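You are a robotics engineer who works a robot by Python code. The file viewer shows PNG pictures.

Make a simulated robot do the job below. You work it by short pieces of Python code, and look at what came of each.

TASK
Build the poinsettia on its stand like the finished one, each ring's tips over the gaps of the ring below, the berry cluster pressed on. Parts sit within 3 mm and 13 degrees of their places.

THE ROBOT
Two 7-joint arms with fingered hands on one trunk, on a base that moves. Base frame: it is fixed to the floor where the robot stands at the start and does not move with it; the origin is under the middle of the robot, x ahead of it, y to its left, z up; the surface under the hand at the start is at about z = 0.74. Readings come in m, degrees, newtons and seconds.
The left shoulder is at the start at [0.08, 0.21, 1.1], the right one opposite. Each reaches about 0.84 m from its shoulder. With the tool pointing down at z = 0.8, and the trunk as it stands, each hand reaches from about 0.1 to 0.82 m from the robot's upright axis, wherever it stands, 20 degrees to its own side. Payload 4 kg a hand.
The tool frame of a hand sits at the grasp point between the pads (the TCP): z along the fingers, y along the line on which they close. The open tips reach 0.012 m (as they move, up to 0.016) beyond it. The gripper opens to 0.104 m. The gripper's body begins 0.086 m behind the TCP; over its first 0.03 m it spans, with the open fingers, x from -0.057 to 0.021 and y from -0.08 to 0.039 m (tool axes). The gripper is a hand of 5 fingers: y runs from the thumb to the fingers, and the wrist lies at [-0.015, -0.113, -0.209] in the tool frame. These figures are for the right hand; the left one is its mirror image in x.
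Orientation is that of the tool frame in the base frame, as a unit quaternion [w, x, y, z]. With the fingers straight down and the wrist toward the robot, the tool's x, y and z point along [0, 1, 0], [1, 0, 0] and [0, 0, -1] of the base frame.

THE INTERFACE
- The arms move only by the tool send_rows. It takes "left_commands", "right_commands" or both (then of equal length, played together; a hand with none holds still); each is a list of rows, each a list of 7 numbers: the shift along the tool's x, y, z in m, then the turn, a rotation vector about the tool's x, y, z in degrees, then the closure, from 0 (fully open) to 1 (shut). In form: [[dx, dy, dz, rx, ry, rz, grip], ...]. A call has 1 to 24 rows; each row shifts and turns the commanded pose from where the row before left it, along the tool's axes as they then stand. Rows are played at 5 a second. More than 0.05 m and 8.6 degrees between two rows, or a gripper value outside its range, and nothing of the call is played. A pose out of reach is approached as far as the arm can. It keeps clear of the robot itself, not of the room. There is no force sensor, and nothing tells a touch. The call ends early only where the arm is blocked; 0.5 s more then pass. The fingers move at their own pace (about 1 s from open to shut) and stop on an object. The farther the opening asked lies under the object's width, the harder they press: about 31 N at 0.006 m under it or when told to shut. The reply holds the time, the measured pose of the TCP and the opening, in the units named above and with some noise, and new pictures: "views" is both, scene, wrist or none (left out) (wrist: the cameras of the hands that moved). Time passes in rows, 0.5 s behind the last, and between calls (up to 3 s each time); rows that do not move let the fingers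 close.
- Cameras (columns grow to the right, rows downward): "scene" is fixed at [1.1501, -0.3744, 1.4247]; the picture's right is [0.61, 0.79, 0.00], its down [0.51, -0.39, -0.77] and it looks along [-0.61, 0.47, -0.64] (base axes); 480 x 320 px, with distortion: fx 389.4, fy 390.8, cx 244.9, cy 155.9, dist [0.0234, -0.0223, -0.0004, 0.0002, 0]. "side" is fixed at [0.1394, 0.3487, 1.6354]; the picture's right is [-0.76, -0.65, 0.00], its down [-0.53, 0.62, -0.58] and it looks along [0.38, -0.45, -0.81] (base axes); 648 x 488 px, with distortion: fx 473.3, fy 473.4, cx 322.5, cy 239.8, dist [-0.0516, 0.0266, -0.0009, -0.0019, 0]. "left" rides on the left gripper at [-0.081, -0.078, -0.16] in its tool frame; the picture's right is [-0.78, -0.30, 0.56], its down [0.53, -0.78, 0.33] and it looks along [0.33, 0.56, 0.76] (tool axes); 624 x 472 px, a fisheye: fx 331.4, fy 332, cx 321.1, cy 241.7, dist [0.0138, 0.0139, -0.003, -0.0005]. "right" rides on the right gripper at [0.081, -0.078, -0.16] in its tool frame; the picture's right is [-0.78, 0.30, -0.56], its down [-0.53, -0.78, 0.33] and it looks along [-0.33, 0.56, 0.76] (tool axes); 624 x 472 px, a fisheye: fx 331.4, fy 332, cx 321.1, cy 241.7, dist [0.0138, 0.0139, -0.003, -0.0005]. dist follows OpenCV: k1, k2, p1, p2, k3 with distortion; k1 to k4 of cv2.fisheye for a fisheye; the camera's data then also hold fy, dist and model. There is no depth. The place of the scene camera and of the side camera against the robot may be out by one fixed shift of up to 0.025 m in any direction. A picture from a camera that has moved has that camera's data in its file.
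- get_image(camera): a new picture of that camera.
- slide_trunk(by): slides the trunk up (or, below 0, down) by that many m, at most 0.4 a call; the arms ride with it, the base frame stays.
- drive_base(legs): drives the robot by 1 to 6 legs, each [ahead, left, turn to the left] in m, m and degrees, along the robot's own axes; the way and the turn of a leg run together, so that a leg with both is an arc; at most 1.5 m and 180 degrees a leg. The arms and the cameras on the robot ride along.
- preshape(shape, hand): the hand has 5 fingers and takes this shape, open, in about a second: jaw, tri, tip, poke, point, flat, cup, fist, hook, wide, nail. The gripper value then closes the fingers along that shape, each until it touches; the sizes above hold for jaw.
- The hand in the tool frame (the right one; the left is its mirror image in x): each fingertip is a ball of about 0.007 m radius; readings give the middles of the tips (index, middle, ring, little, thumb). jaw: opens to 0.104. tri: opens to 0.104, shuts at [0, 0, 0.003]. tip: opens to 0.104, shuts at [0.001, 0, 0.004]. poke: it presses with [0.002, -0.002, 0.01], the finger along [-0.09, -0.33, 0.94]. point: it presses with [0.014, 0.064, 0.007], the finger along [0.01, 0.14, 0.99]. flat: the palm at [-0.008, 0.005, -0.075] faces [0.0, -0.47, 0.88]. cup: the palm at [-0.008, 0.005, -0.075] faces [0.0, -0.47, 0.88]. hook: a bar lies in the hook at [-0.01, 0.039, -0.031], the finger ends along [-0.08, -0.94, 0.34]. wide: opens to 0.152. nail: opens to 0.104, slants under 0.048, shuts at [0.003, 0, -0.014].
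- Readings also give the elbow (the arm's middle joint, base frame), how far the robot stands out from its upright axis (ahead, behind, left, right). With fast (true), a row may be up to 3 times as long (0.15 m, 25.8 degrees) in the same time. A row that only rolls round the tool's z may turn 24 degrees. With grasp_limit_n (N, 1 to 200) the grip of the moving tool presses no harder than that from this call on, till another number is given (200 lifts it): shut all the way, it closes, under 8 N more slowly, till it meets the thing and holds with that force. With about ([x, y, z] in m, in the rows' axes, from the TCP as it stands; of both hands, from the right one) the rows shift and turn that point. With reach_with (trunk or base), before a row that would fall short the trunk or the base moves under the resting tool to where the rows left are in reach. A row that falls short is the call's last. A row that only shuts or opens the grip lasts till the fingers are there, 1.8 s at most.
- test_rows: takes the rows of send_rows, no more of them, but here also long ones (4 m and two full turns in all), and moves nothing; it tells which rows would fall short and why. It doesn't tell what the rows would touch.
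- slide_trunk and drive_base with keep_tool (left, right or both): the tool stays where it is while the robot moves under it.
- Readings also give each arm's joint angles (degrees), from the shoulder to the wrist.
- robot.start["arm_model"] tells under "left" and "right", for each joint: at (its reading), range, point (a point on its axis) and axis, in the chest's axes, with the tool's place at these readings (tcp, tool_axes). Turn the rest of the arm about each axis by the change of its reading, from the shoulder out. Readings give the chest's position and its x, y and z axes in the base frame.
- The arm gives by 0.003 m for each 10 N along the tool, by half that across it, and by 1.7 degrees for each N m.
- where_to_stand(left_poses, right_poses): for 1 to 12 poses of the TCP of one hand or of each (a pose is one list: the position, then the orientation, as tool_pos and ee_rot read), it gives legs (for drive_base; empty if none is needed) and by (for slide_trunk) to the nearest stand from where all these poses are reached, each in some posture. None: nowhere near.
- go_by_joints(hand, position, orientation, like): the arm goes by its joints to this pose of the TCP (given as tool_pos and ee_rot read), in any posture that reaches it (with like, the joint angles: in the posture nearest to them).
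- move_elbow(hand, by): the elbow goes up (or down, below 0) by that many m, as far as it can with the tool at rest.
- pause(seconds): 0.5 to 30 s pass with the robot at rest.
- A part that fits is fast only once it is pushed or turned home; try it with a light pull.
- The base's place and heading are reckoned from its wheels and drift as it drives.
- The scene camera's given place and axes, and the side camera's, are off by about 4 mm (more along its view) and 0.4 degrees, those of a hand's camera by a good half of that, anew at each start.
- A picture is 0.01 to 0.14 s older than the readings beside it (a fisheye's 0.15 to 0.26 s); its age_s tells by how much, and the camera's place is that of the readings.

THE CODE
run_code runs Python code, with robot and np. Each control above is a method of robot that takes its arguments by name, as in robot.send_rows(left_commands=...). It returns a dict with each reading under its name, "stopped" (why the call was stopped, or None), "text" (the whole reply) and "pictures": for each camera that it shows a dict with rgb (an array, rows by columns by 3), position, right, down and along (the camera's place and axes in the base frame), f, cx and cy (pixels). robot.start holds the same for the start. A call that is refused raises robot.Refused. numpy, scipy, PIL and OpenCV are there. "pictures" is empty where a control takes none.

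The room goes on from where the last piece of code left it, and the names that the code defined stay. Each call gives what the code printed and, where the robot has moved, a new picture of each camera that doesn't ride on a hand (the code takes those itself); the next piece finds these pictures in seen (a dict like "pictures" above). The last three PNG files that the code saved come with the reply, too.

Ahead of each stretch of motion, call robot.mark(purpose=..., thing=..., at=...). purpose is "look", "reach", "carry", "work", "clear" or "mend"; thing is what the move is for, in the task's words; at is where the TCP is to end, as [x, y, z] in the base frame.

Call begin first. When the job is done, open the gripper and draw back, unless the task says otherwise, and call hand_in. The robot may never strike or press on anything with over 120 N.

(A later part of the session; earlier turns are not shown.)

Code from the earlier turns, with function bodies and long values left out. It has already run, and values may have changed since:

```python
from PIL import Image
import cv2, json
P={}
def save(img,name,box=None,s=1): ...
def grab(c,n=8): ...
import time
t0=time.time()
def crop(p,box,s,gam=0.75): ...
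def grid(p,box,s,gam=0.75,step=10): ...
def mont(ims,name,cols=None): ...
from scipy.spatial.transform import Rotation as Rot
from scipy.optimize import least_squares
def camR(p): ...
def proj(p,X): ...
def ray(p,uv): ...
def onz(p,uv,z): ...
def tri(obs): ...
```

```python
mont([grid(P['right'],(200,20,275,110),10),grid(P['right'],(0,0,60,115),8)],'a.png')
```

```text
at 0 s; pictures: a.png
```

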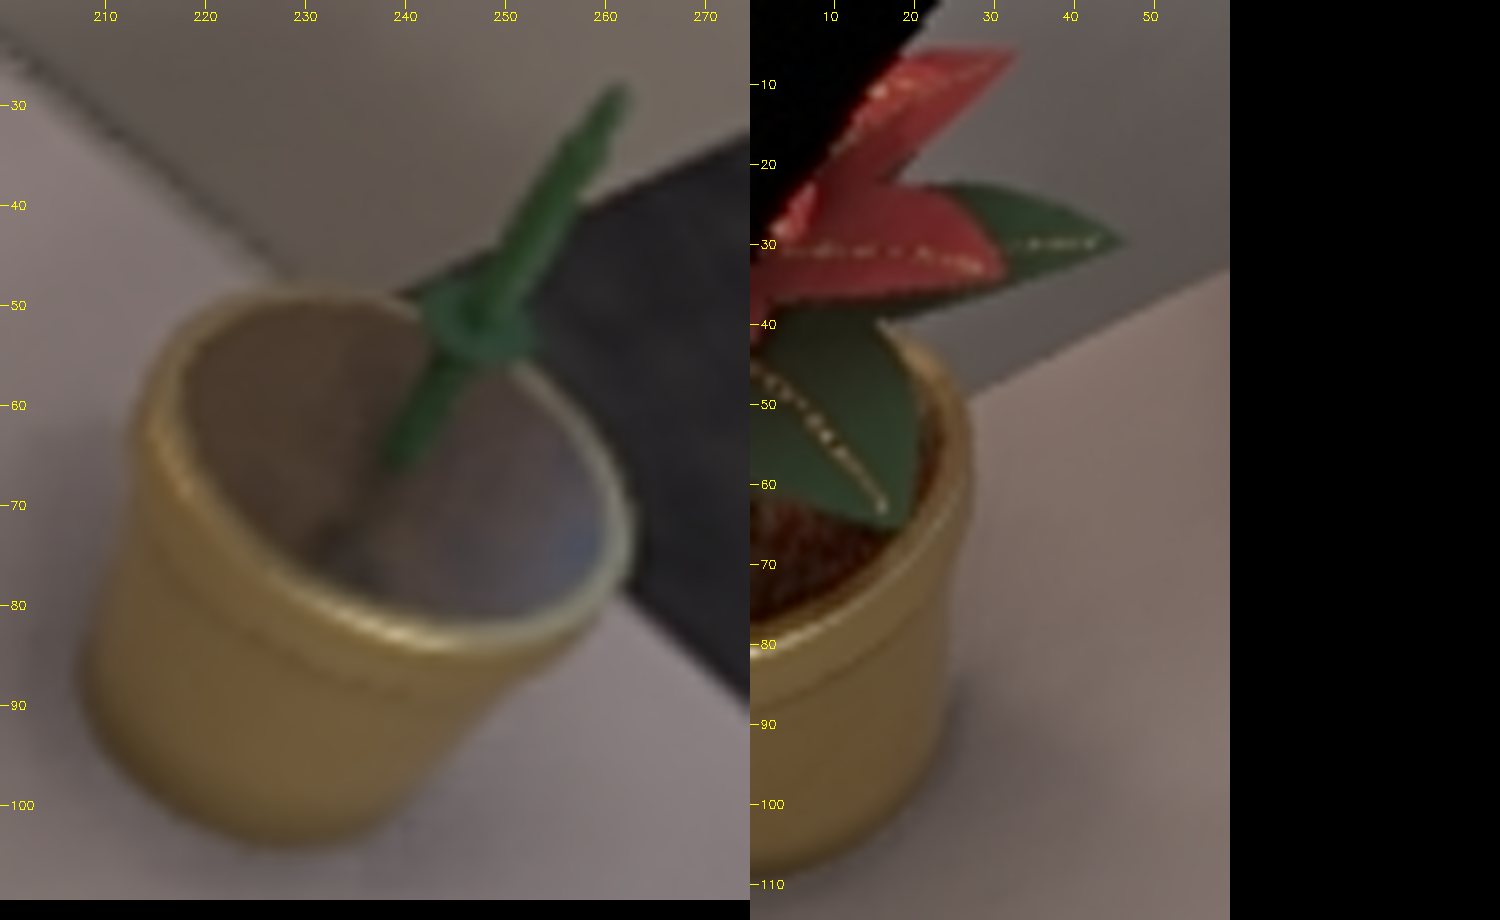

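```python
def cv_(pts,x0,y0,s,ox=0,oy=0):
    a=np.array(pts,float).reshape(-1,2); return np.c_[x0+(a[:,0]-ox)/s-0.5,y0+(a[:,1]-oy)/s-0.5]
OB={}  # (cam,ring): (hole,tips)
OB['scene','S']=(cv_([(232,499)],160,115,12),cv_([(283,374),(415,449),(372,587),(178,617),(48,535),(98,416)],160,115,12))
OB['scene','M']=(cv_([(741,414)],160,115,12),cv_([(728,261),(957,327),(987,486),(765,598),(521,517),(510,354)],160,115,12))
OB['scene','G']=(cv_([(1384,232)],160,115,12),cv_([(1359,85),(1620,170),(1662,345),(1410,449),(1128,353),(1118,174)],160,115,12))
OB['side','G']=(cv_([(361,877)],178,295,9),cv_([(337,566),(640,664),(690,994),(405,1238),(53,788)],178,295,9))
OB['side','M']=(cv_([(1020,438)],178,295,9),cv_([(951,204),(1208,259),(1289,497),(1098,699),(823,638),(757,388)],178,295,9))
OB['side','S']=(cv_([(1481,226)],178,295,9),cv_([(1470,54),(1636,131),(1657,301),(1497,400),(1325,322),(1314,148)],178,295,9))
OB['left','G']=(cv_([(399,671)],445,265,7),cv_([(458,285),(764,510),(698,914),(322,1058),(46,804),(115,439)],445,265,7))
OB['left','M']=(None,cv_([(1229,39),(974,213),(970,557),(1240,730)],445,265,7))
OB['right','S']=(cv_([(1365,832)],0,240,7,1253),cv_([(1436,566),(1609,776),(1546,1045),(1303,1098)],0,240,7,1253))
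OB['right','M']=(None,cv_([(1330,65),(1277,437)],0,240,7,1253))
ST={'scene':cv_([(347,80),(310,243),(289,340)],290,245,9),'side':cv_([(793,88),(843,228),(872,312)],150,145,9,630),
 'left':cv_([(1440,22),(1508,237),(1548,358)],450,0,9,1260),'right':cv_([(619,92),(480,318),(400,462)],200,20,10)}
BE={'scene':cv_([(1286,405)],160,115,12),'side':cv_([(458,520)],178,295,9),'left':cv_([(603,287)],445,265,7)}
for k in range(3):
    print('hand cams',tri([(P[c],ST[c][k]) for c in ['left','right']]),'fixed',tri([(P[c],ST[c][k]) for c in ['scene','side']]))
for g in 'GMS':
    print(g,tri([(P[c],OB[c,g][0][0]) for c in ['scene','side']]))
    for c in P:
        if (c,g) in OB:
            X=onz(P[c],OB[c,g][1],0.75); print(c,X[:,:2].round(3).tolist())
```

```text
hand cams (array([ 0.9024, -0.0316,  0.8967]), [array([0.4, 0.8]), array([ 0.6, -0.7])]) fixed (array([ 0.9183, -0.0199,  0.8789]), [array([-1. ,  0.1]), array([-0.7, -0. ])])
hand cams (array([ 0.9036, -0.031 ,  0.8463]), [array([0.3, 0.5]), array([ 0.4, -0.4])]) fixed (array([ 0.9188, -0.0204,  0.8278]), [array([-0.7,  0.1]), array([-0.6, -0. ])])
hand cams (array([ 0.904 , -0.0318,  0.8139]), [array([0.5, 0.9]), array([ 0.7, -0.8])]) fixed (array([ 0.9193, -0.0206,  0.7951]), [array([-0.5,  0.1]), array([-0.4,  0. ])])
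G (array([0.4766, 0.2586, 0.7437]), [array([ 0.1, -0. ]), array([ 0.1, -0. ])])
scene [[0.432, 0.288], [0.499, 0.315], [0.556, 0.275], [0.549, 0.203], [0.482, 0.174], [0.425, 0.217]]
side [[0.529, 0.216], [0.463, 0.189], [0.405, 0.232], [0.414, 0.303], [0.538, 0.289]]
left [[0.53, 0.2], [0.463, 0.171], [0.404, 0.214], [0.412, 0.287], [0.48, 0.316], [0.538, 0.273]]
M (array([0.4381, 0.0946, 0.7429]), [array([0.3, 0. ]), array([ 0.4, -0.1])])
scene [[0.395, 0.12], [0.449, 0.148], [0.5, 0.118], [0.501, 0.056], [0.445, 0.029], [0.393, 0.059]]
side [[0.487, 0.065], [0.433, 0.037], [0.382, 0.069], [0.383, 0.131], [0.437, 0.159], [0.489, 0.127]]
left [[0.485, 0.047], [0.487, 0.108], [0.434, 0.141], [0.38, 0.112]]
right [[0.486, 0.055], [0.431, 0.025]]
S (array([ 0.3923, -0.0139,  0.7422]), [array([0.7, 0.1]), array([ 0.8, -0.3])])
scene [[0.367, 0.013], [0.41, 0.023], [0.445, -0.01], [0.427, -0.049], [0.385, -0.058], [0.355, -0.029]]
side [[0.421, -0.042], [0.379, -0.051], [0.349, -0.02], [0.361, 0.022], [0.403, 0.032], [0.433, 0.0]]
right [[0.43, -0.01], [0.418, -0.053], [0.374, -0.063], [0.344, -0.031]]
at 0 s; pictures: none, as the robot has not moved
```

```python
def corr(p,c6,shift=np.zeros(3)):
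    q=dict(p); R=camR(p)
    q['position']=p['position']+c6[:3]@R+shift
    R2=Rot.from_rotvec(c6[3:]).as_matrix().T@R
    q['right'],q['down'],q['along']=R2
    return q
def tips(x,y,z,R,a):
    t=np.radians(a)+np.arange(6)*np.pi/3
    return np.c_[x+R*np.cos(t),y+R*np.sin(t),np.full(6,z)]
cams=['scene','side','left','right']
def unpack(v):
    C={c:v[6*i:6*i+6] for i,c in enumerate(cams)}; sh=v[24:27]
    rg={g:v[27+6*i:33+6*i] for i,g in enumerate('GMS')}  # x y ztop ztip R a
    st=v[45:50]; be=v[50:53]
    return C,sh,rg,st,be
def res(v):
    C,sh,rg,st,be=unpack(v); r=[]
    Q={c:corr(P[c],C[c],sh if c in('scene','side') else np.zeros(3)) for c in cams}
    for (c,g),(h,t) in OB.items():
        x,y,zt,zp,R,a=rg[g]
        if h is not None: r+=list((proj(Q[c],[x,y,zt])-h).ravel()/0.2)
        u=proj(Q[c],tips(x,y,zp,R,a))
        for k in t:
            j=np.argmin(np.linalg.norm(u-k,axis=1)); r+=list((u[j]-k)/0.4)
    for c in cams:
        r+=list((proj(Q[c],[[st[0],st[1],z] for z in st[2:]])-ST[c]).ravel()/0.4)
        if c in BE: r+=list((proj(Q[c],be)-BE[c]).ravel()/0.6)
        s=(0.004,0.4) if c in('scene','side') else (0.0022,0.22)
        r+=list(C[c][:3]/s[0]*1.3)+list(np.degrees(C[c][3:])/s[1]*1.3)
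    r+=list(sh/0.015)
    return np.array(r)
v0=np.r_[np.zeros(24),-0.012,-0.012,0.016, 0.465,0.245,0.76,0.75,0.072,35, 0.427,0.083,0.76,0.755,0.06,28, 0.382,-0.026,0.76,0.76,0.043,15, 0.903,-0.031,0.897,0.846,0.814, 0.52,0.175,0.76]
s=least_squares(res,v0,x_scale='jac'); C,sh,rg,st,be=unpack(s.x)
print(np.sqrt(np.mean(s.fun**2)),sh); 
for c in C: print(c,C[c][:3],np.degrees(C[c][3:]))
for g in rg: print(g,rg[g])
print(st,be)
Q={c:corr(P[c],C[c],sh if c in('scene','side') else np.zeros(3)) for c in cams}
print('front edge',onz(Q['side'],[(290,465),(460,318),(400,368)],0.745))
print('left edge',onz(Q['left'],[(420,290),(465,460)],0.745))
print('far edge',onz(Q['side'],[(115,203),(240,133)],0.745))
print('finished',tri([(Q['scene'],(326,120)),(Q['left'],(412,208.5))]))
print('jar L rim', tri([(Q['scene'],(375.5,186)),(Q['left'],(393,105)),(Q['side'],(109,235))]))
print('jar R rim', tri([(Q['scene'],(153,266)),(Q['side'],(294,137))]))
def R_(q): return Rot.from_quat([q[1],q[2],q[3],q[0]])
def q_(R):
    q=R.as_quat(); return [float(q[3]),float(q[0]),float(q[1]),float(q[2])]
Rdown=Rot.from_matrix(np.array([[0,1,0],[1,0,0],[0,0,-1.]]))
def Ry(yaw): return Rot.from_euler('z',yaw,degrees=True)*Rdown
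for yaw in (0,-15,-30):
  poses=[[0.903,-0.031,z]+q_(Ry(yaw)) for z in (0.86,0.94)]+[[rg[g][0],rg[g][1],0.755]+q_(Ry(yaw)) for g in 'GMS']
  print(robot.where_to_stand(left_poses=[[float(a) for a in p] for p in poses])['text'])
```

```text
0.5689805845490132 [-0.0082 -0.0101  0.0076]
scene [-0.0015  0.0008  0.0037] [0.083  0.161  0.0253]
side [-0.0014 -0.0036 -0.0015] [ 0.1047 -0.0134 -0.0978]
left [-0.0013  0.0009  0.0016] [-0.0987 -0.1441 -0.0168]
right [ 0.0017  0.0011 -0.0002] [ 0.0732  0.1385 -0.0213]
G [ 0.4718  0.2469  0.7547  0.7468  0.0735 23.4268]
M [ 0.4336  0.0835  0.7545  0.7524  0.0615 28.3265]
S [ 0.3881 -0.0247  0.7541  0.7554  0.0437 13.6974]
[ 0.9121 -0.0317  0.8913  0.8406  0.808 ] [0.5135 0.1803 0.7596]
front edge [[ 0.2815  0.2513  0.745 ]
 [ 0.203  -0.1923  0.745 ]
 [ 0.237  -0.0204  0.745 ]]
left edge [[0.6181 0.3055 0.745 ]
 [0.3697 0.3452 0.745 ]]
far edge [[ 1.0258  0.0929  0.745 ]
 [ 0.9743 -0.2901  0.745 ]]
finished (array([0.6483, 0.2444, 0.8994]), [array([-0.2,  0.1]), array([-0.5, -0.1])])
jar L rim (array([0.8439, 0.1858, 0.8637]), [array([-1.7,  0.6]), array([-2. , -0.9]), array([-0.3,  0.5])])
jar R rim (array([ 0.7437, -0.2705,  0.8766]), [array([-1.1, -0.1]), array([-0.7,  0.3])])
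legs: [[0.225, -0.225, 0.0], [0.0, 0.0, -15.0]]
by: 0.1
legs: [[0.225, -0.15, 0.0], [0.0, 0.0, -15.0]]
by: 0.1
legs: [[0.225, -0.15, 0.0], [0.0, 0.0, -15.0]]
by: 0.1
at 0 s; pictures: scene, side
```

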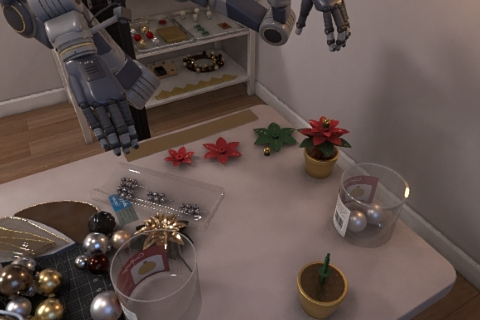

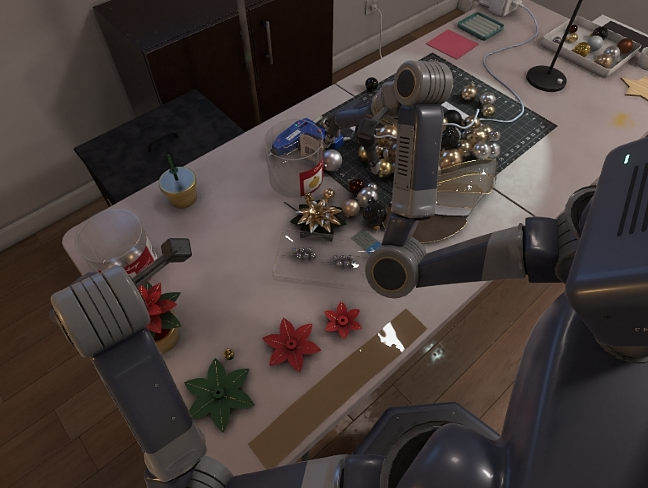

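```python
mont([grid(P['scene'],(0,0,300,200),5,0.5,20)],'a.png')
mont([grid(P['side'],(300,120,648,488),4,0.5,20)],'b.png')
```

```text
at 0 s; pictures: a.png, b.png
```

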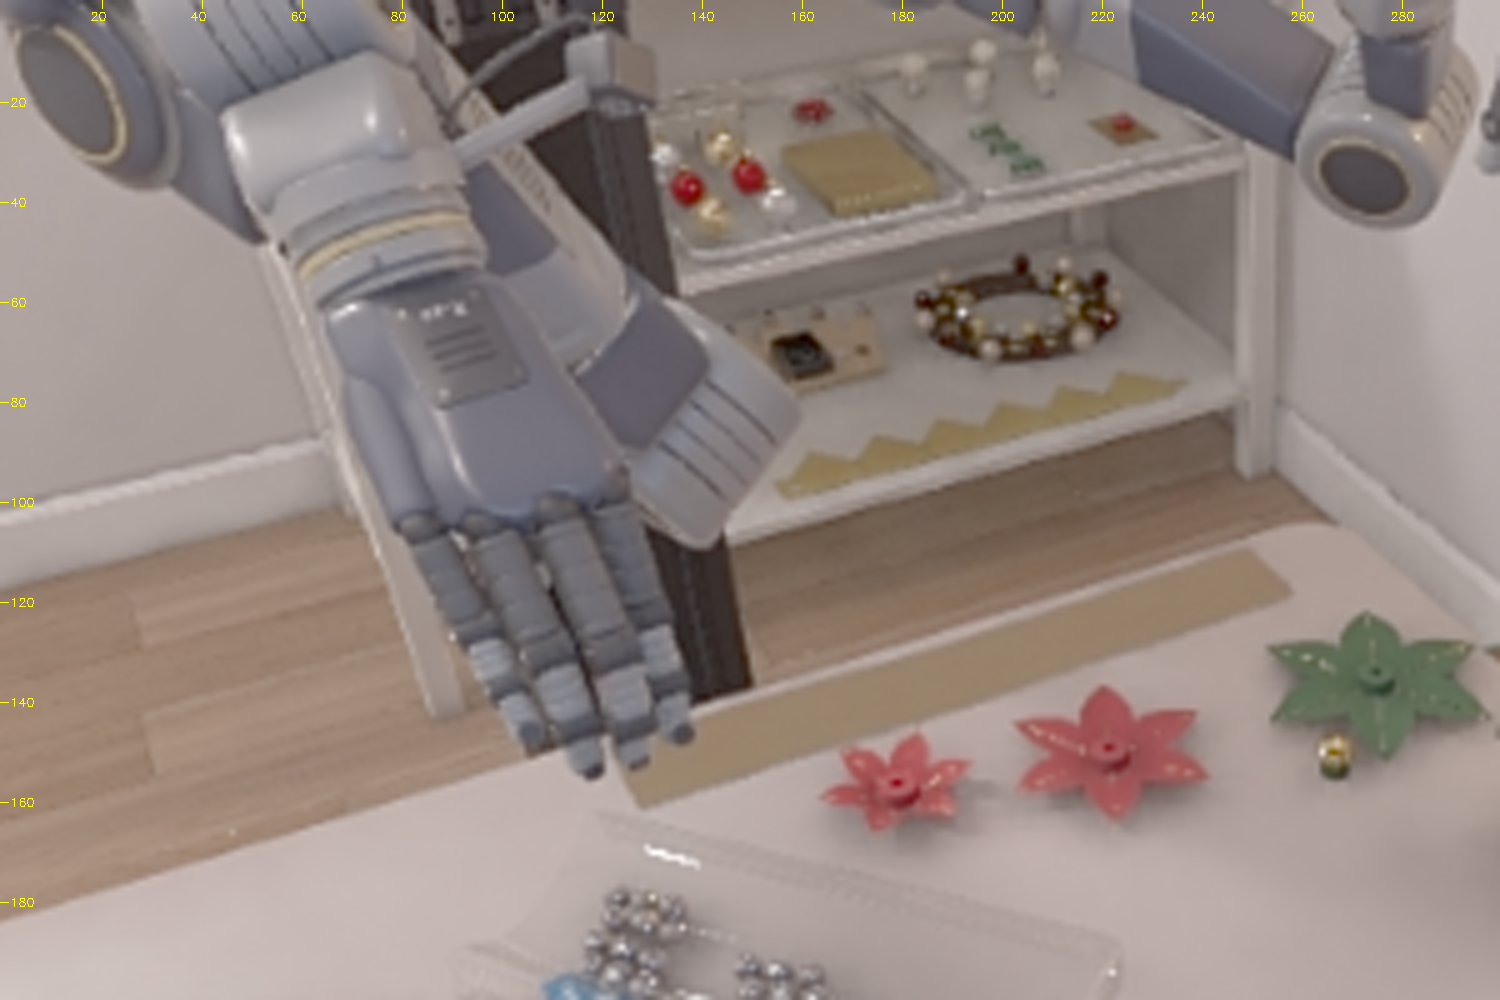

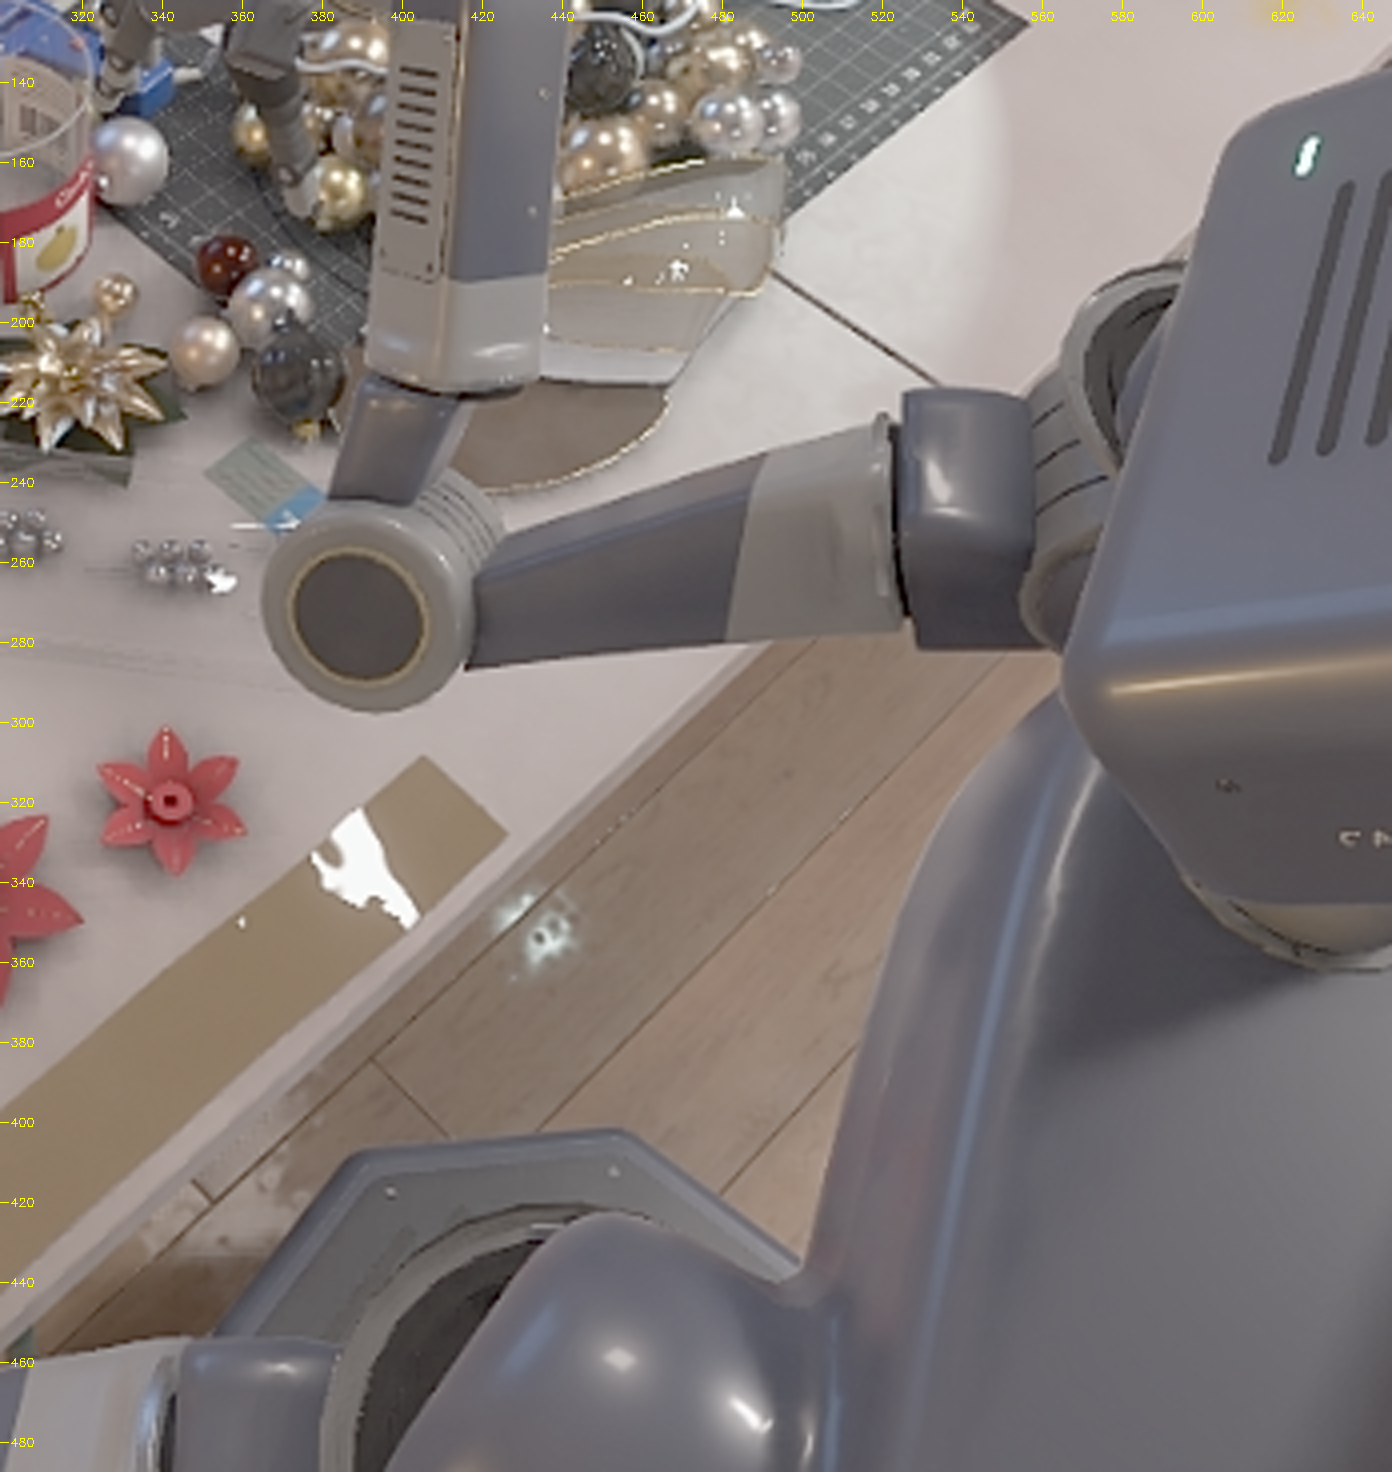

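```python
AM=robot.start['arm_model']
def fk(h,q):
    m=AM[h]; R=np.eye(3); t=np.zeros(3); pts=[]
    for i in range(7):
        a=np.array(m['axis'][i]); a=a/np.linalg.norm(a); p=np.array(m['point'][i])
        pts.append(R@p+t)
        Ri=Rot.from_rotvec(a*np.radians(q[i]-m['at'][i])).as_matrix()
        t=t+R@(p-Ri@p); R=R@Ri
    return R@np.array(m['tcp'])+t, R@np.array(m['tool_axes']).T, np.array(pts)
def ik(h,pos,R,base,cz,q0=None,w=0.002):
    m=AM[h]; rng=np.array(m['range']); Rb=Rot.from_euler('z',base[2],degrees=True).as_matrix()
    o=np.array([base[0],base[1],cz])+Rb@np.array([0.005,0,0])
    p=Rb.T@(np.array(pos)-o); Rt=Rb.T@R.as_matrix()
    q0=np.clip(np.array(m['at'] if q0 is None else q0,float),rng[:,0]+1,rng[:,1]-1)
    def f(q):
        a,b,_=fk(h,q); return np.r_[(a-p)*10,Rot.from_matrix(b@Rt.T).as_rotvec(),w*np.radians(q-q0)]
    s=least_squares(f,q0,bounds=(rng[:,0],rng[:,1]))
    pts=fk(h,s.x)[2]@Rb.T+o
    return s.x,np.linalg.norm(s.fun[:3])/10,np.degrees(np.linalg.norm(s.fun[3:6])),pts
for uv in [(149,136),(135,57),(127,10),(117,25),(100,22)]:
    d=ray(Q['scene'],uv)[0]; o=Q['scene']['position']
    print(uv,[ (o+d*(y-o[1])/d[1]).round(3).tolist() for y in (-0.04,0,0.04,0.08)])
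print('seam',onz(Q['side'],[(495,187),(533,215),(335,83)],0.742))
print('lamp',onz(Q['side'],[(547,78)],0.75))
print('base corners',onz(Q['side'],[(389,408),(455,402),(499,438),(352,455)],0.22))
print('left table corner',onz(Q['scene'],[(262,104)],0.742))
for base in [(0.15,-0.05,-10),(0.18,-0.05,-10),(0.2,-0.05,-10),(0.18,-0.1,-10),(0.18,-0.05,-20),(0.16,-0.03,-30),(0.2,-0.1,0)]:
  for cz in (1.1,1.2):
    out=[]
    for pos,yaw in [((0.912,-0.032,0.93),-20),((0.912,-0.032,0.85),-20),((0.472,0.247,0.752),0),((0.388,-0.025,0.752),-40)]:
        q,e,er,pts=ik('left',pos,Ry(yaw),base,cz); out.append(f"e{e*1000:.0f}/{er:.0f} j4={q[3]:.0f} j6={q[5]:.0f} ez={pts[3][2]:.2f}")
    print(base,cz,' | '.join(out))
```

```text
(149, 136) [[0.238, -0.04, 0.74], [0.134, 0.0, 0.66], [0.029, 0.04, 0.58], [-0.076, 0.08, 0.5]]
(135, 57) [[0.248, -0.04, 0.993], [0.144, -0.0, 0.942], [0.041, 0.04, 0.891], [-0.063, 0.08, 0.84]]
(127, 10) [[0.254, -0.04, 1.111], [0.152, 0.0, 1.074], [0.049, 0.04, 1.037], [-0.054, 0.08, 1.0]]
(117, 25) [[0.168, -0.04, 1.049], [0.055, 0.0, 1.005], [-0.058, 0.04, 0.961], [-0.17, 0.08, 0.917]]
(100, 22) [[0.038, -0.04, 1.018], [-0.089, 0.0, 0.97], [-0.217, 0.04, 0.922], [-0.345, 0.08, 0.874]]
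seam [[ 0.3275 -0.5789  0.742 ]
 [ 0.2097 -0.5574  0.742 ]
 [ 0.9201 -0.6452  0.742 ]]
lamp [[ 0.4228 -1.1013  0.75  ]]
base corners [[ 0.2504 -0.1063  0.22  ]
 [ 0.1085 -0.2489  0.22  ]
 [-0.0451 -0.2417  0.22  ]
 [ 0.2524  0.068   0.22  ]]
left table corner [[0.3096 0.3342 0.742 ]]
(0.15, -0.05, -10) 1.1 e0/0 j4=36 j6=-72 ez=1.03 | e0/0 j4=36 j6=-64 ez=0.99 | e0/0 j4=132 j6=-88 ez=0.82 | e0/0 j4=140 j6=-81 ez=0.94
(0.15, -0.05, -10) 1.2 e0/0 j4=35 j6=-61 ez=1.08 | e0/0 j4=27 j6=-50 ez=1.06 | e0/0 j4=116 j6=-66 ez=0.94 | e0/0 j4=122 j6=-42 ez=1.00
(0.18, -0.05, -10) 1.1 e0/0 j4=49 j6=-78 ez=1.00 | e0/0 j4=49 j6=-69 ez=0.96 | e0/0 j4=135 j6=-89 ez=0.83 | e0/0 j4=141 j6=-93 ez=0.99
(0.18, -0.05, -10) 1.2 e0/0 j4=48 j6=-67 ez=1.05 | e0/0 j4=42 j6=-56 ez=1.03 | e0/0 j4=118 j6=-66 ez=0.95 | e6/8 j4=122 j6=-85 ez=1.05
(0.2, -0.05, -10) 1.1 e0/0 j4=56 j6=-81 ez=0.99 | e0/0 j4=56 j6=-72 ez=0.95 | e6/9 j4=137 j6=-32 ez=1.19 | e0/0 j4=141 j6=-101 ez=1.00
(0.2, -0.05, -10) 1.2 e0/0 j4=56 j6=-70 ez=1.04 | e0/0 j4=50 j6=-59 ez=1.01 | e0/0 j4=119 j6=-68 ez=0.96 | e6/9 j4=122 j6=-93 ez=1.05
(0.18, -0.1, -10) 1.1 e0/0 j4=53 j6=-79 ez=0.99 | e0/0 j4=53 j6=-71 ez=0.95 | e0/0 j4=128 j6=-98 ez=0.81 | e6/9 j4=145 j6=-89 ez=1.01
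(0.18, -0.1, -10) 1.2 e0/0 j4=52 j6=-68 ez=1.04 | e0/0 j4=46 j6=-57 ez=1.02 | e0/0 j4=113 j6=-77 ez=0.93 | e13/18 j4=125 j6=-82 ez=1.06
(0.18, -0.05, -20) 1.1 e0/0 j4=62 j6=-84 ez=0.97 | e0/0 j4=62 j6=-75 ez=0.93 | e12/17 j4=136 j6=-35 ez=1.22 | e3/4 j4=142 j6=-107 ez=1.00
(0.18, -0.05, -20) 1.2 e0/0 j4=61 j6=-73 ez=1.02 | e0/0 j4=56 j6=-62 ez=1.00 | e0/0 j4=117 j6=-72 ez=0.95 | e10/13 j4=122 j6=-99 ez=1.05
(0.16, -0.03, -30) 1.1 e0/0 j4=65 j6=-86 ez=0.97 | e0/0 j4=65 j6=-77 ez=0.92 | e18/24 j4=136 j6=-45 ez=1.22 | e4/5 j4=143 j6=-111 ez=1.00
(0.16, -0.03, -30) 1.2 e0/0 j4=64 j6=-74 ez=1.02 | e0/0 j4=59 j6=-63 ez=0.99 | e23/30 j4=118 j6=-51 ez=1.20 | e11/14 j4=122 j6=-102 ez=1.05
(0.2, -0.1, 0) 1.1 e0/0 j4=46 j6=-76 ez=1.01 | e0/0 j4=46 j6=-68 ez=0.97 | e0/0 j4=129 j6=-95 ez=0.81 | e3/5 j4=143 j6=-83 ez=1.01
(0.2, -0.1, 0) 1.2 e0/0 j4=45 j6=-65 ez=1.06 | e0/0 j4=38 j6=-54 ez=1.04 | e0/0 j4=114 j6=-74 ez=0.93 | e10/13 j4=124 j6=-76 ez=1.05
at 0 s; pictures: none, as the robot has not moved
```

```python
def rows_between(p0,R0,p1,R1,g,n=1):
    rows=[];Rp=R0;pp=np.array(p0,float); dr=(R0.inv()*R1).as_rotvec()
    for i in range(1,n+1):
        p=np.array(p0)+(np.array(p1)-np.array(p0))*i/n; R=R0*Rot.from_rotvec(dr*i/n)
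        rows.append([float(a) for a in np.r_[Rp.inv().apply(p-pp),np.degrees((Rp.inv()*R).as_rotvec()),g]]); Rp=R;pp=p
    return rows
S0=robot.start
def virt(base,dz,pos,yaw):
    Rb=Rot.from_euler('z',base[2],degrees=True)
    return Rb.inv().apply(np.array(pos)-[base[0],base[1],dz]),Ry(yaw-base[2])
def vtest(base,dz,seq):
    p=np.array(S0['left_tool_pos']);R=R_(S0['left_ee_rot']);rows=[]
    for pos,yaw in seq:
        p1,R1=virt(base,dz,pos,yaw); rows+=rows_between(p,R,p1,R1,0.5); p,R=p1,R1
    return robot.test_rows(left_commands=rows)
base=(0.13,-0.06,-20)
stem=(0.912,-0.032)
for name,xy,yaws in [('G',(0.472,0.247),(-30,0,30)),('S',(0.388,-0.025),(-80,-50,-20))]:
  for yaw in yaws:
    r=vtest(base,0.1,[((*xy,0.85),yaw),((*xy,0.752),yaw),((*xy,0.85),yaw),((*stem,0.93),-20),((*stem,0.85),-20)])
    print(name,yaw,r['text'])
print(r.keys())
# finished flower's yaw
gt=cv_([(1380,215),(1340,570),(997,718),(755,515),(1105,55)],370,165,6,720)
mt=cv_([(1337,345),(1140,610),(835,578),(755,322),(935,95),(1213,92)],370,165,6,720)
stt=cv_([(1033,92),(1205,192),(1180,420),(965,520),(802,400),(843,193)],370,165,6,720)
for nm,t,z,R in [('G',gt,0.846,0.0735),('M',mt,0.866,0.0615),('S',stt,0.882,0.0437)]:
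    def f(v):
        u=proj(Q['left'],tips(v[0],v[1],v[2],R,v[3])); return np.concatenate([u[np.argmin(np.linalg.norm(u-k,axis=1))]-k for k in t])
    b=min((least_squares(f,[0.648,0.244,z,a]) for a in (0,20,40)),key=lambda s:s.cost); print(nm,b.x,b.x[3]%60,b.cost)
```

```text
G -30 every row is in reach
left fingertips at the last pose, as now bent (base frame): [[0.782, 0.287, 0.748], [0.783, 0.304, 0.747], [0.784, 0.321, 0.751], [0.781, 0.336, 0.77], [0.665, 0.293, 0.749]]
G 0 every row is in reach
left fingertips at the last pose, as now bent (base frame): [[0.782, 0.287, 0.748], [0.783, 0.304, 0.747], [0.784, 0.321, 0.751], [0.781, 0.336, 0.77], [0.665, 0.293, 0.749]]
G 30 every row is in reach
left fingertips at the last pose, as now bent (base frame): [[0.782, 0.287, 0.748], [0.783, 0.304, 0.747], [0.784, 0.321, 0.751], [0.781, 0.336, 0.77], [0.665, 0.293, 0.749]]
S -80 left hand would fall short: row 2 (row 2: joint 1, 3 at its end (1 is at the shoulder); short by 0.049 m and 0.0 degrees; another posture of the arm reaches the last pose; with reach_with the robot looks for a place from which the rows are in reach)
left fingertips at the last pose, as now bent (base frame): [[0.782, 0.287, 0.748], [0.783, 0.304, 0.747], [0.784, 0.321, 0.751], [0.781, 0.336, 0.77], [0.665, 0.293, 0.749]]
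S -50 left hand would fall short: row 1, 2, 3 (row 1: the arm would meet the robot's body; short by 0.131 m and 8.0 degrees; another posture of the arm reaches the last pose; with reach_with the robot looks for a place from which the rows are in reach)
left fingertips at the last pose, as now bent (base frame): [[0.782, 0.287, 0.748], [0.783, 0.304, 0.747], [0.784, 0.321, 0.751], [0.781, 0.336, 0.77], [0.665, 0.293, 0.749]]
S -20 left hand would fall short: row 1, 2, 3, 4 (row 1: the arm would meet the robot's body; short by 0.164 m and 0.0 degrees; another posture of the arm reaches the last pose; with reach_with the robot looks for a place from which the rows are in reach)
left fingertips at the last pose, as now bent (base frame): [[0.782, 0.287, 0.748], [0.783, 0.304, 0.747], [0.784, 0.321, 0.751], [0.781, 0.336, 0.77], [0.665, 0.293, 0.749]]
dict_keys(['stopped', 'text', 'left hand would fall short', 'left fingertips at the last pose, as now bent (base frame)', 'pictures'])
G [ 0.6505  0.2442  0.8425 21.6141] 21.61407390011915 0.404542034739937
M [ 0.6488  0.2439  0.8656 51.492 ] 51.49198860754063 0.34080493014709584
S [ 0.6479  0.2441  0.8841 22.1807] 22.180668379379732 0.4891439925145673
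at 0 s; pictures: scene, side
```

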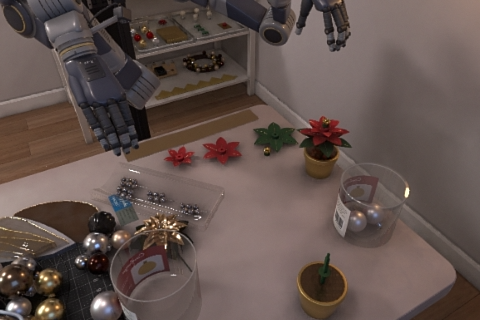

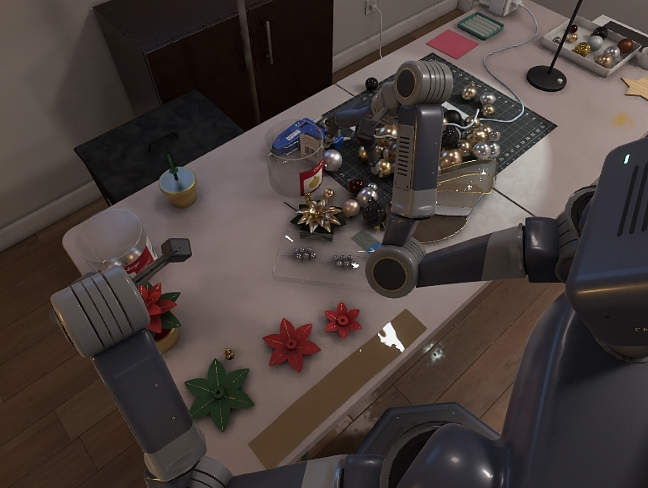

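```python
t0=time.time()
def short(r):
    t=r['text'].split('\n')[0]
    if 'every row' in t: return 'ok'
    return t[t.find('row'):t.find(';')][:70]
for base in [(0.12,-0.14,-20),(0.11,-0.2,-20),(0.13,-0.12,-12)]:
  for dz in (0.08,0.16):
    q,e,er,pts=ik('left',(*stem,0.85),Ry(-15),base,1.1+dz); print(base,dz,'stem j4',q[3].round(),e.round(3))
    for yaw in (-90,-60,-30,0):
        xy=(0.388,-0.025)
        r=vtest(base,dz,[((*stem,0.93),-15),((*xy,0.82),yaw),((*xy,0.752),yaw),((*xy,0.82),yaw),((*stem,0.93),-15),((*stem,0.85),-15)])
        print('   ',yaw,short(r))
print(time.time()-t0)
```

```text
(0.12, -0.14, -20) 0.08 stem j4 39.0 0.0
    -90 ok
    -60 ok
    -30 ok
    0 row 2, 3, 4, 5 (row 2: joint 3 at its end (1 is at the shoulder)
(0.12, -0.14, -20) 0.16 stem j4 27.0 0.0
    -90 ok
    -60 ok
    -30 ok
    0 row 2, 3, 4, 5 (row 2: joint 3 at its end (1 is at the shoulder)
(0.11, -0.2, -20) 0.08 stem j4 34.0 0.0
    -90 ok
    -60 ok
    -30 ok
    0 ok
(0.11, -0.2, -20) 0.16 stem j4 19.0 0.0
    -90 ok
    -60 ok
    -30 ok
    0 ok
(0.13, -0.12, -12) 0.08 stem j4 30.0 0.0
    -90 ok
    -60 row 3, 4 (row 3: joint 1, 3 at its end (1 is at the shoulder)
    -30 row 2, 3, 4 (row 2: joint 3 at its end (1 is at the shoulder)
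    0 ok
(0.13, -0.12, -12) 0.16 stem j4 14.0 0.0
    -90 ok
    -60 ok
    -30 row 2, 3, 4, 5 (row 2: joint 3 at its end (1 is at the shoulder)
    0 row 2, 3, 4, 5 (row 2: joint 3 at its end (1 is at the shoulder)
7.071764945983887
at 0 s; pictures: scene, side
```

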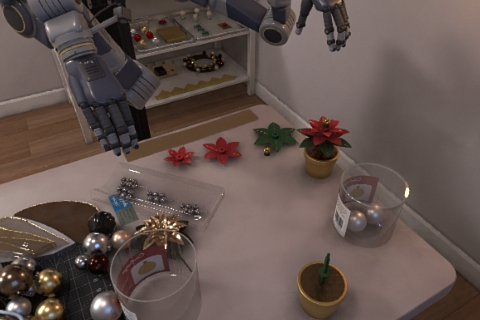

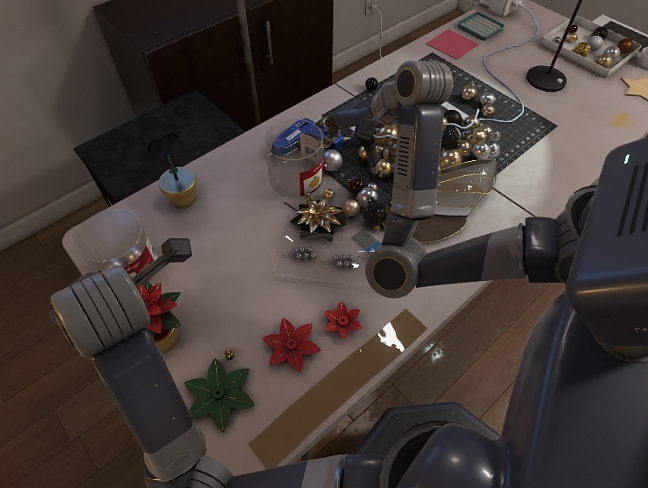

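```python
base=(0.122,-0.145,-23); dz=0.08
print(ik('left',(*stem,0.85),Ry(-8.4),base,1.1+dz)[:3])
for name,xy,yaws in [('G',(0.472,0.247),(-6.6,53.4)),('M',(0.434,0.0835),(-31.7,-1.7,28.3)),('S',(0.388,-0.025),(-76.3,-16.3)),('B',(0.5135,0.18),(-8,20))]:
    for yaw in yaws:
        r=vtest(base,dz,[((*stem,0.93),-8.4),((*xy,0.84),yaw),((*xy,0.75),yaw),((*xy,0.84),yaw),((*stem,0.93),-8.4),((*stem,0.85),-8.4)])
        print(name,yaw,short(r))
# noise of the readings
rs=[robot.get_image(camera='left') for i in range(10)]
print(rs[0].keys()); print(rs[0]['text'])
print(np.std([r['pictures']['left']['position'] for r in rs],0),np.std([r['pictures']['left']['along'] for r in rs],0))
```

```text
(array([ 34.2639,  57.2235, -34.3498,  45.8005,  25.5273, -60.1947,   5.0091]), np.float64(3.440149439673679e-07), np.float64(5.9738387156773616e-05))
G -6.6 ok
G 53.4 ok
M -31.7 ok
M -1.7 ok
M 28.3 row 2, 4 (row 2: the arm would meet the robot's body
S -76.3 row 2, 3, 4 (row 2: the arm would meet the robot's body
S -16.3 row 2, 3, 4, 5 (row 2: the arm would meet the robot's body
B -8 ok
B 20 ok
dict_keys(['stopped', 'text', 'taken', 'pictures'])
taken
[0. 0. 0.] [0. 0. 0.]
at 0 s; pictures: scene, side
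```

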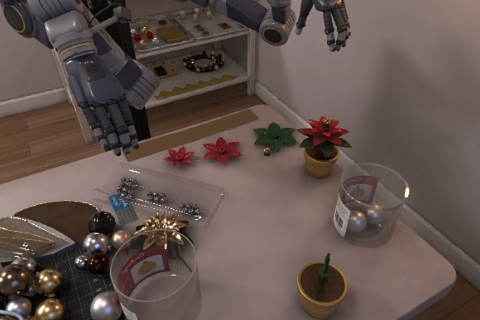

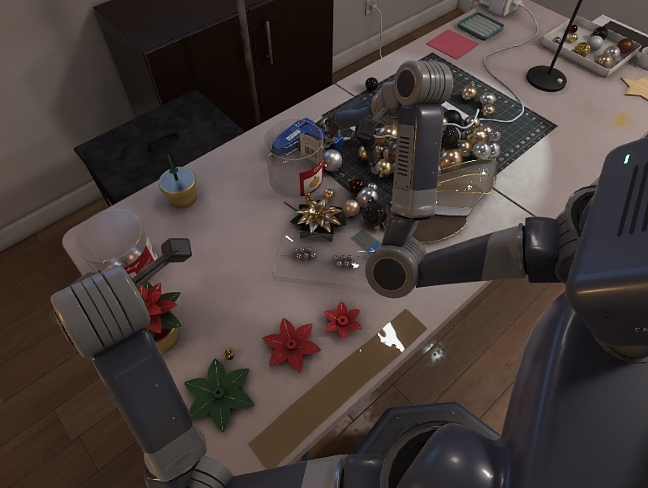

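```python
for base,dz in [((0.122,-0.145,-23),0.12),((0.115,-0.19,-23),0.10),((0.115,-0.19,-23),0.13),((0.115,-0.22,-23),0.10)]:
  print(base,dz,'j4',ik('left',(*stem,0.845),Ry(-8.4),base,1.1+dz)[0][3].round(),ik('left',(*stem,0.93),Ry(-8.4),base,1.1+dz)[0][3].round())
  for name,xy,yaws in [('G',(0.472,0.247),(-6.6,)),('M',(0.434,0.0835),(-31.7,-1.7,28.3)),('S',(0.388,-0.025),(-76.3,-16.3))]:
    for yaw in yaws:
        r=vtest(base,dz,[((*stem,0.93),-8.4),((*xy,0.81),yaw),((*xy,0.75),yaw),((*xy,0.81),yaw),((*stem,0.93),-8.4),((*stem,0.85),-8.4)])
        print('   ',name,yaw,short(r))
```

```text
(0.122, -0.145, -23) 0.12 j4 41.0 49.0
    G -6.6 ok
    M -31.7 ok
    M -1.7 ok
    M 28.3 ok
    S -76.3 ok
    S -16.3 ok
(0.115, -0.19, -23) 0.1 j4 40.0 47.0
    G -6.6 ok
    M -31.7 ok
    M -1.7 ok
    M 28.3 ok
    S -76.3 row 2 (row 2: the arm would meet the robot's body
    S -16.3 ok
(0.115, -0.19, -23) 0.13 j4 35.0 45.0
    G -6.6 ok
    M -31.7 ok
    M -1.7 ok
    M 28.3 ok
    S -76.3 ok
    S -16.3 ok
(0.115, -0.22, -23) 0.1 j4 39.0 46.0
    G -6.6 ok
    M -31.7 ok
    M -1.7 ok
    M 28.3 ok
    S -76.3 ok
    S -16.3 ok
at 0 s; pictures: scene, side
```

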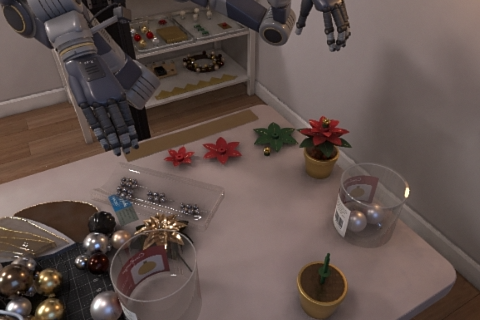

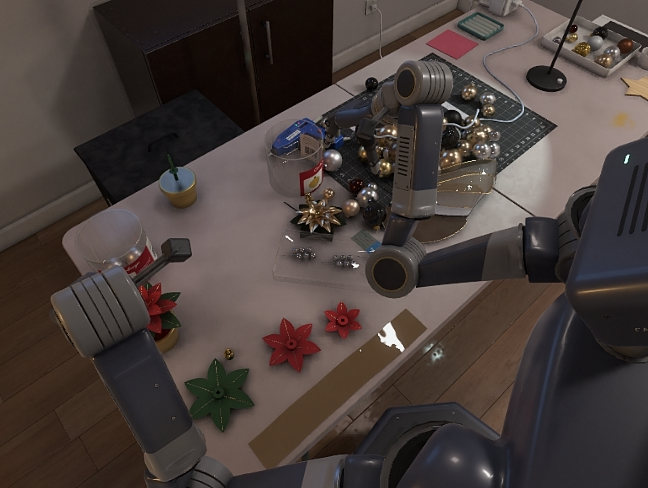

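```python
P0=dict(P); Q0=dict(Q)
robot.mark(purpose='reach',thing='green ring',at=[0.472,0.247,0.76])
r=robot.slide_trunk(by=0.12); print(r['stopped'])
th=np.radians(-23); V=np.array([[np.sin(th),-(1-np.cos(th))],[1-np.cos(th),np.sin(th)]])/th
leg=np.linalg.solve(V,[0.120,-0.165]); print(leg)
r=robot.drive_base(legs=[[float(leg[0]),float(leg[1]),-23.0]]); print(r['text']); last=r
P1={c:grab(c,6) for c in ['left','right']}
mont([crop(P1['left'],(0,0,624,472),1.5),crop(P1['right'],(0,0,624,472),1.5)],'a.png')
```

```text
None
[ 0.1515 -0.1387]
t: 4.2
left_tool_pos: [0.7274, -0.0896, 1.1686]
left_ee_rot: [0.0, 0.832, 0.555, -0.001]
left_opening: 0.1039
left_shape: jaw
left_fingertips: [[-0.0066, 0.0591, 0.003], [0.0109, 0.0596, 0.0042], [0.0284, 0.0603, 0.0], [0.0436, 0.0561, -0.0198], [-0.0005, -0.0584, 0.0017]]
left_joint angles: [37.3, 72.7, -25.4, 92.4, 41.4, -115.6, 13.0]
left_elbow: [0.5444, 0.0816, 1.1128]
right_tool_pos: [0.5246, -0.5585, 1.1227]
right_ee_rot: [-0.001, 0.832, 0.555, 0.0]
right_opening: 0.1037
right_shape: jaw
right_fingertips: [[0.0056, 0.0573, 0.0035], [-0.0107, 0.0588, 0.0041], [-0.0275, 0.0587, 0.0], [-0.0424, 0.0572, -0.0188], [0.0003, -0.0586, 0.0017]]
right_joint angles: [-25.6, 66.4, 35.3, 102.0, -34.4, -115.7, -30.2]
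right_elbow: [0.3845, -0.3633, 1.0842]
trunk travel left (down, up): [-0.594, 0.246]
robot x, y, heading: [0.1227, -0.1618, -22.5]
stands out: [0.609, 0.27, 0.457, 0.296]
chest position: [0.1251, -0.1652, 1.2206]
chest axes: [[0.9242, -0.3818, -0.0031], [0.3818, 0.9243, -0.0005], [0.0031, -0.0007, 1.0]]
at 4 s; pictures: scene, side, a.png
```

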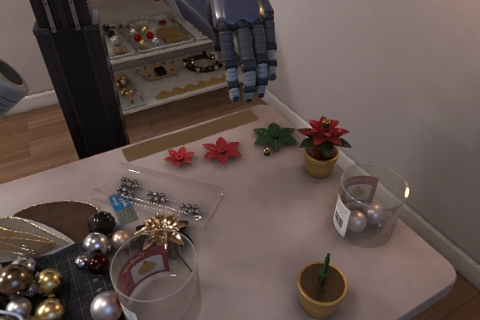

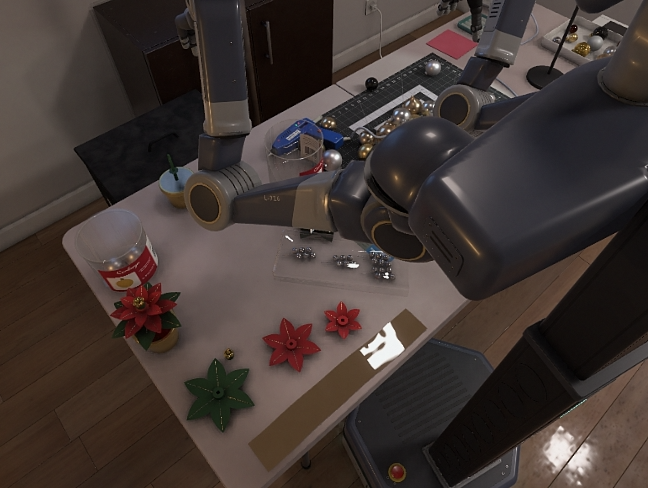

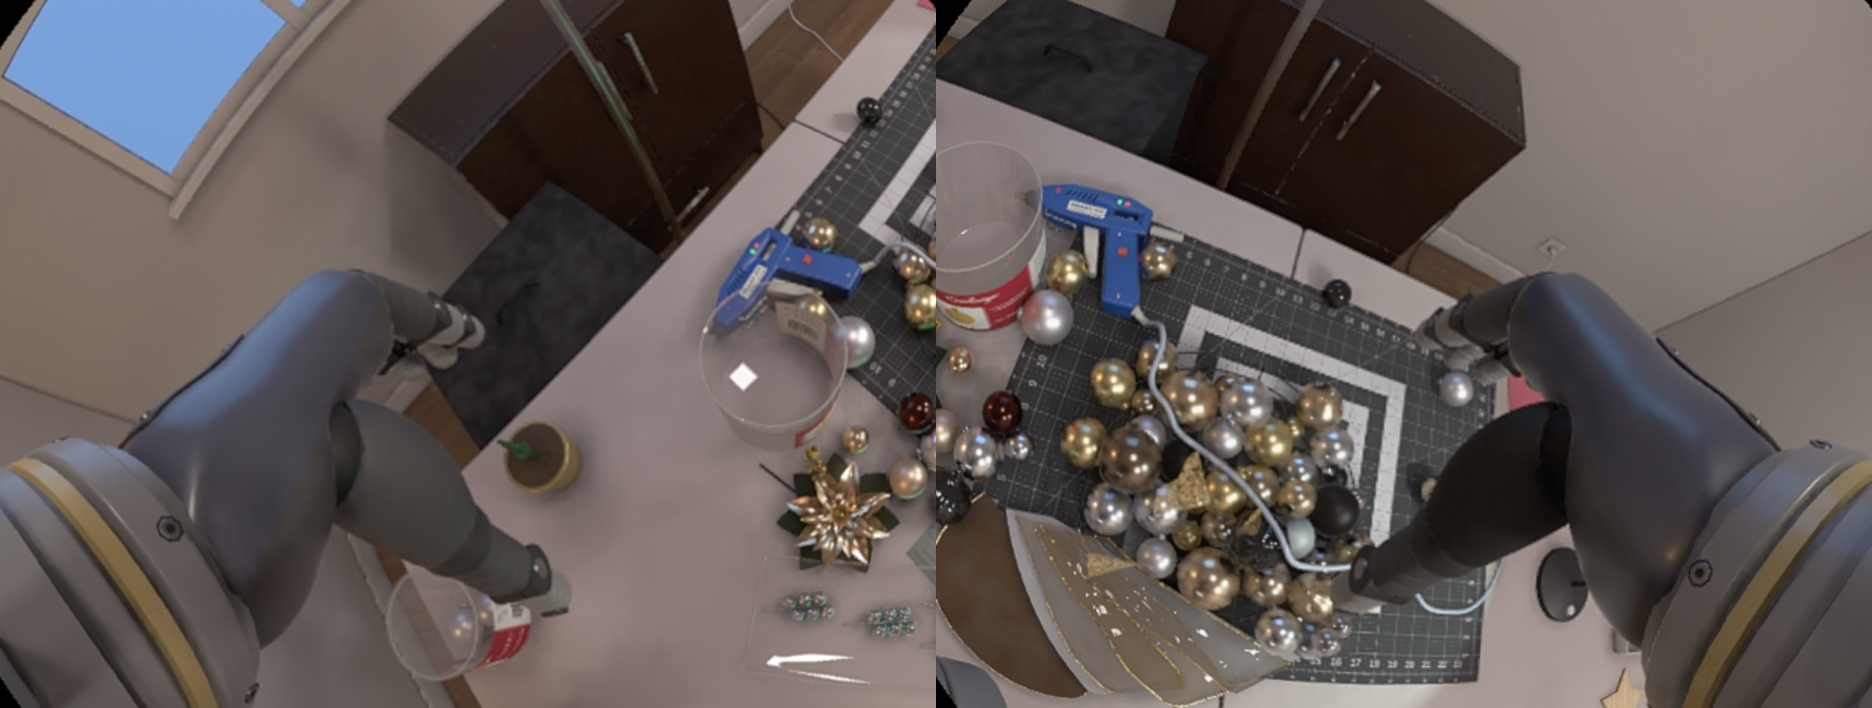

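```python
from scipy.interpolate import PchipInterpolator
def brief(r):
    R=R_(r['left_ee_rot']); e=(R*Rdown.inv()).as_euler('zyx',degrees=True)
    print('stopped',r['stopped'],'t',r['t'],'pos',r['left_tool_pos'],'yaw/tilt',e.round(2),'open',r['left_opening'],'\n tips',r['left_fingertips'],'\n q',r['left_joint angles'],'elbow',r['left_elbow'],'chest',r['chest position'])
CMD={'p':np.array(last['left_tool_pos']),'R':R_(last['left_ee_rot']),'g':0.0}
def plan(wps,n,g1=None,ease=True):
    # wps: list of (pos,Rot); smooth path from CMD through the waypoints in n rows
    ps=np.array([CMD['p']]+[w[0] for w in wps],float); R0=CMD['R']
    rv=np.array([np.zeros(3)]+[(R0.inv()*w[1]).as_rotvec() for w in wps])
    d=np.linalg.norm(np.diff(ps,axis=0),axis=1)+0.1*np.linalg.norm(np.diff(rv,axis=0),axis=1)+1e-9
    s=np.r_[0,np.cumsum(d)]/d.sum()
    fp=PchipInterpolator(s,ps); fr=PchipInterpolator(s,rv)
    u=np.arange(1,n+1)/n
    if ease: u=0.35*u+0.65*(u*u*(3-2*u))
    g1=CMD['g'] if g1 is None else g1
    rows=[];pp=CMD['p'];Rp=R0
    for k in u:
        p=fp(k);R=R0*Rot.from_rotvec(fr(k)); g=CMD['g']+(g1-CMD['g'])*min(1,k*1.3)
        rows.append([float(a) for a in np.r_[Rp.inv().apply(p-pp),np.degrees((Rp.inv()*R).as_rotvec()),g]]); pp=p;Rp=R
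    return rows,{'p':np.array(pp),'R':Rp,'g':g1}
def go(wps,n,g1=None,ease=True,test=True,**kw):
    global last
    rows,new=plan(wps,n,g1,ease)
    if test:
        t=robot.test_rows(left_commands=rows)['text']
        if 'every row' not in t: print('NOT MOVED',t); return None
    last=robot.send_rows(left_commands=rows,**kw); CMD.update(new); brief(last); print(' cmd',CMD['p'],'err',np.array(last['left_tool_pos'])-CMD['p'])
    return last
robot.mark(purpose='reach',thing='green ring',at=[0.472,0.247,0.76])
r=robot.preshape(shape='nail',hand='left'); brief(r)
go([((0.56,0.13,1.0),Ry(-12)),((0.472,0.247,0.81),Ry(-6.6))],18,0.6)
V1=grab('left',6); V1s=grab('scene',6)
mont([crop(V1,(0,0,624,472),2.5)],'a.png')
mont([crop(V1s,(200,50,340,180),8)],'b.png')
```

```text
stopped None t 5.1 pos [0.7283, -0.0893, 1.1708] yaw/tilt [-22.33   0.29  -0.19] open 0.1033 
 tips [[-0.0013, 0.0584, 0.0027], [0.0088, -0.0031, -0.0436], [0.0254, -0.0067, -0.0504], [0.0363, -0.009, -0.0551], [-0.0005, -0.0584, 0.0017]] 
 q [37.3, 72.7, -25.4, 92.3, 41.4, -115.5, 13.0] elbow [0.5444, 0.0816, 1.1128] chest [0.1247, -0.1639, 1.2198]
stopped None t 9.2 pos [0.4709, 0.2467, 0.8124] yaw/tilt [-6.57 -0.09  0.08] open 0.0415 
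 tips [[-0.0005, 0.0276, -0.0143], [0.0098, -0.0047, -0.0466], [0.0244, -0.007, -0.055], [0.0354, -0.0081, -0.0622], [0.0002, -0.0287, -0.0148]] 
 q [97.9, 4.5, -2.4, 101.7, 37.0, -96.6, -72.1] elbow [0.2764, 0.0016, 0.9174] chest [0.1239, -0.1634, 1.2196]
 cmd [0.472 0.247 0.81 ] err [-0.0011 -0.0003  0.0024]
at 9 s; pictures: scene, side, a.png, b.png
```

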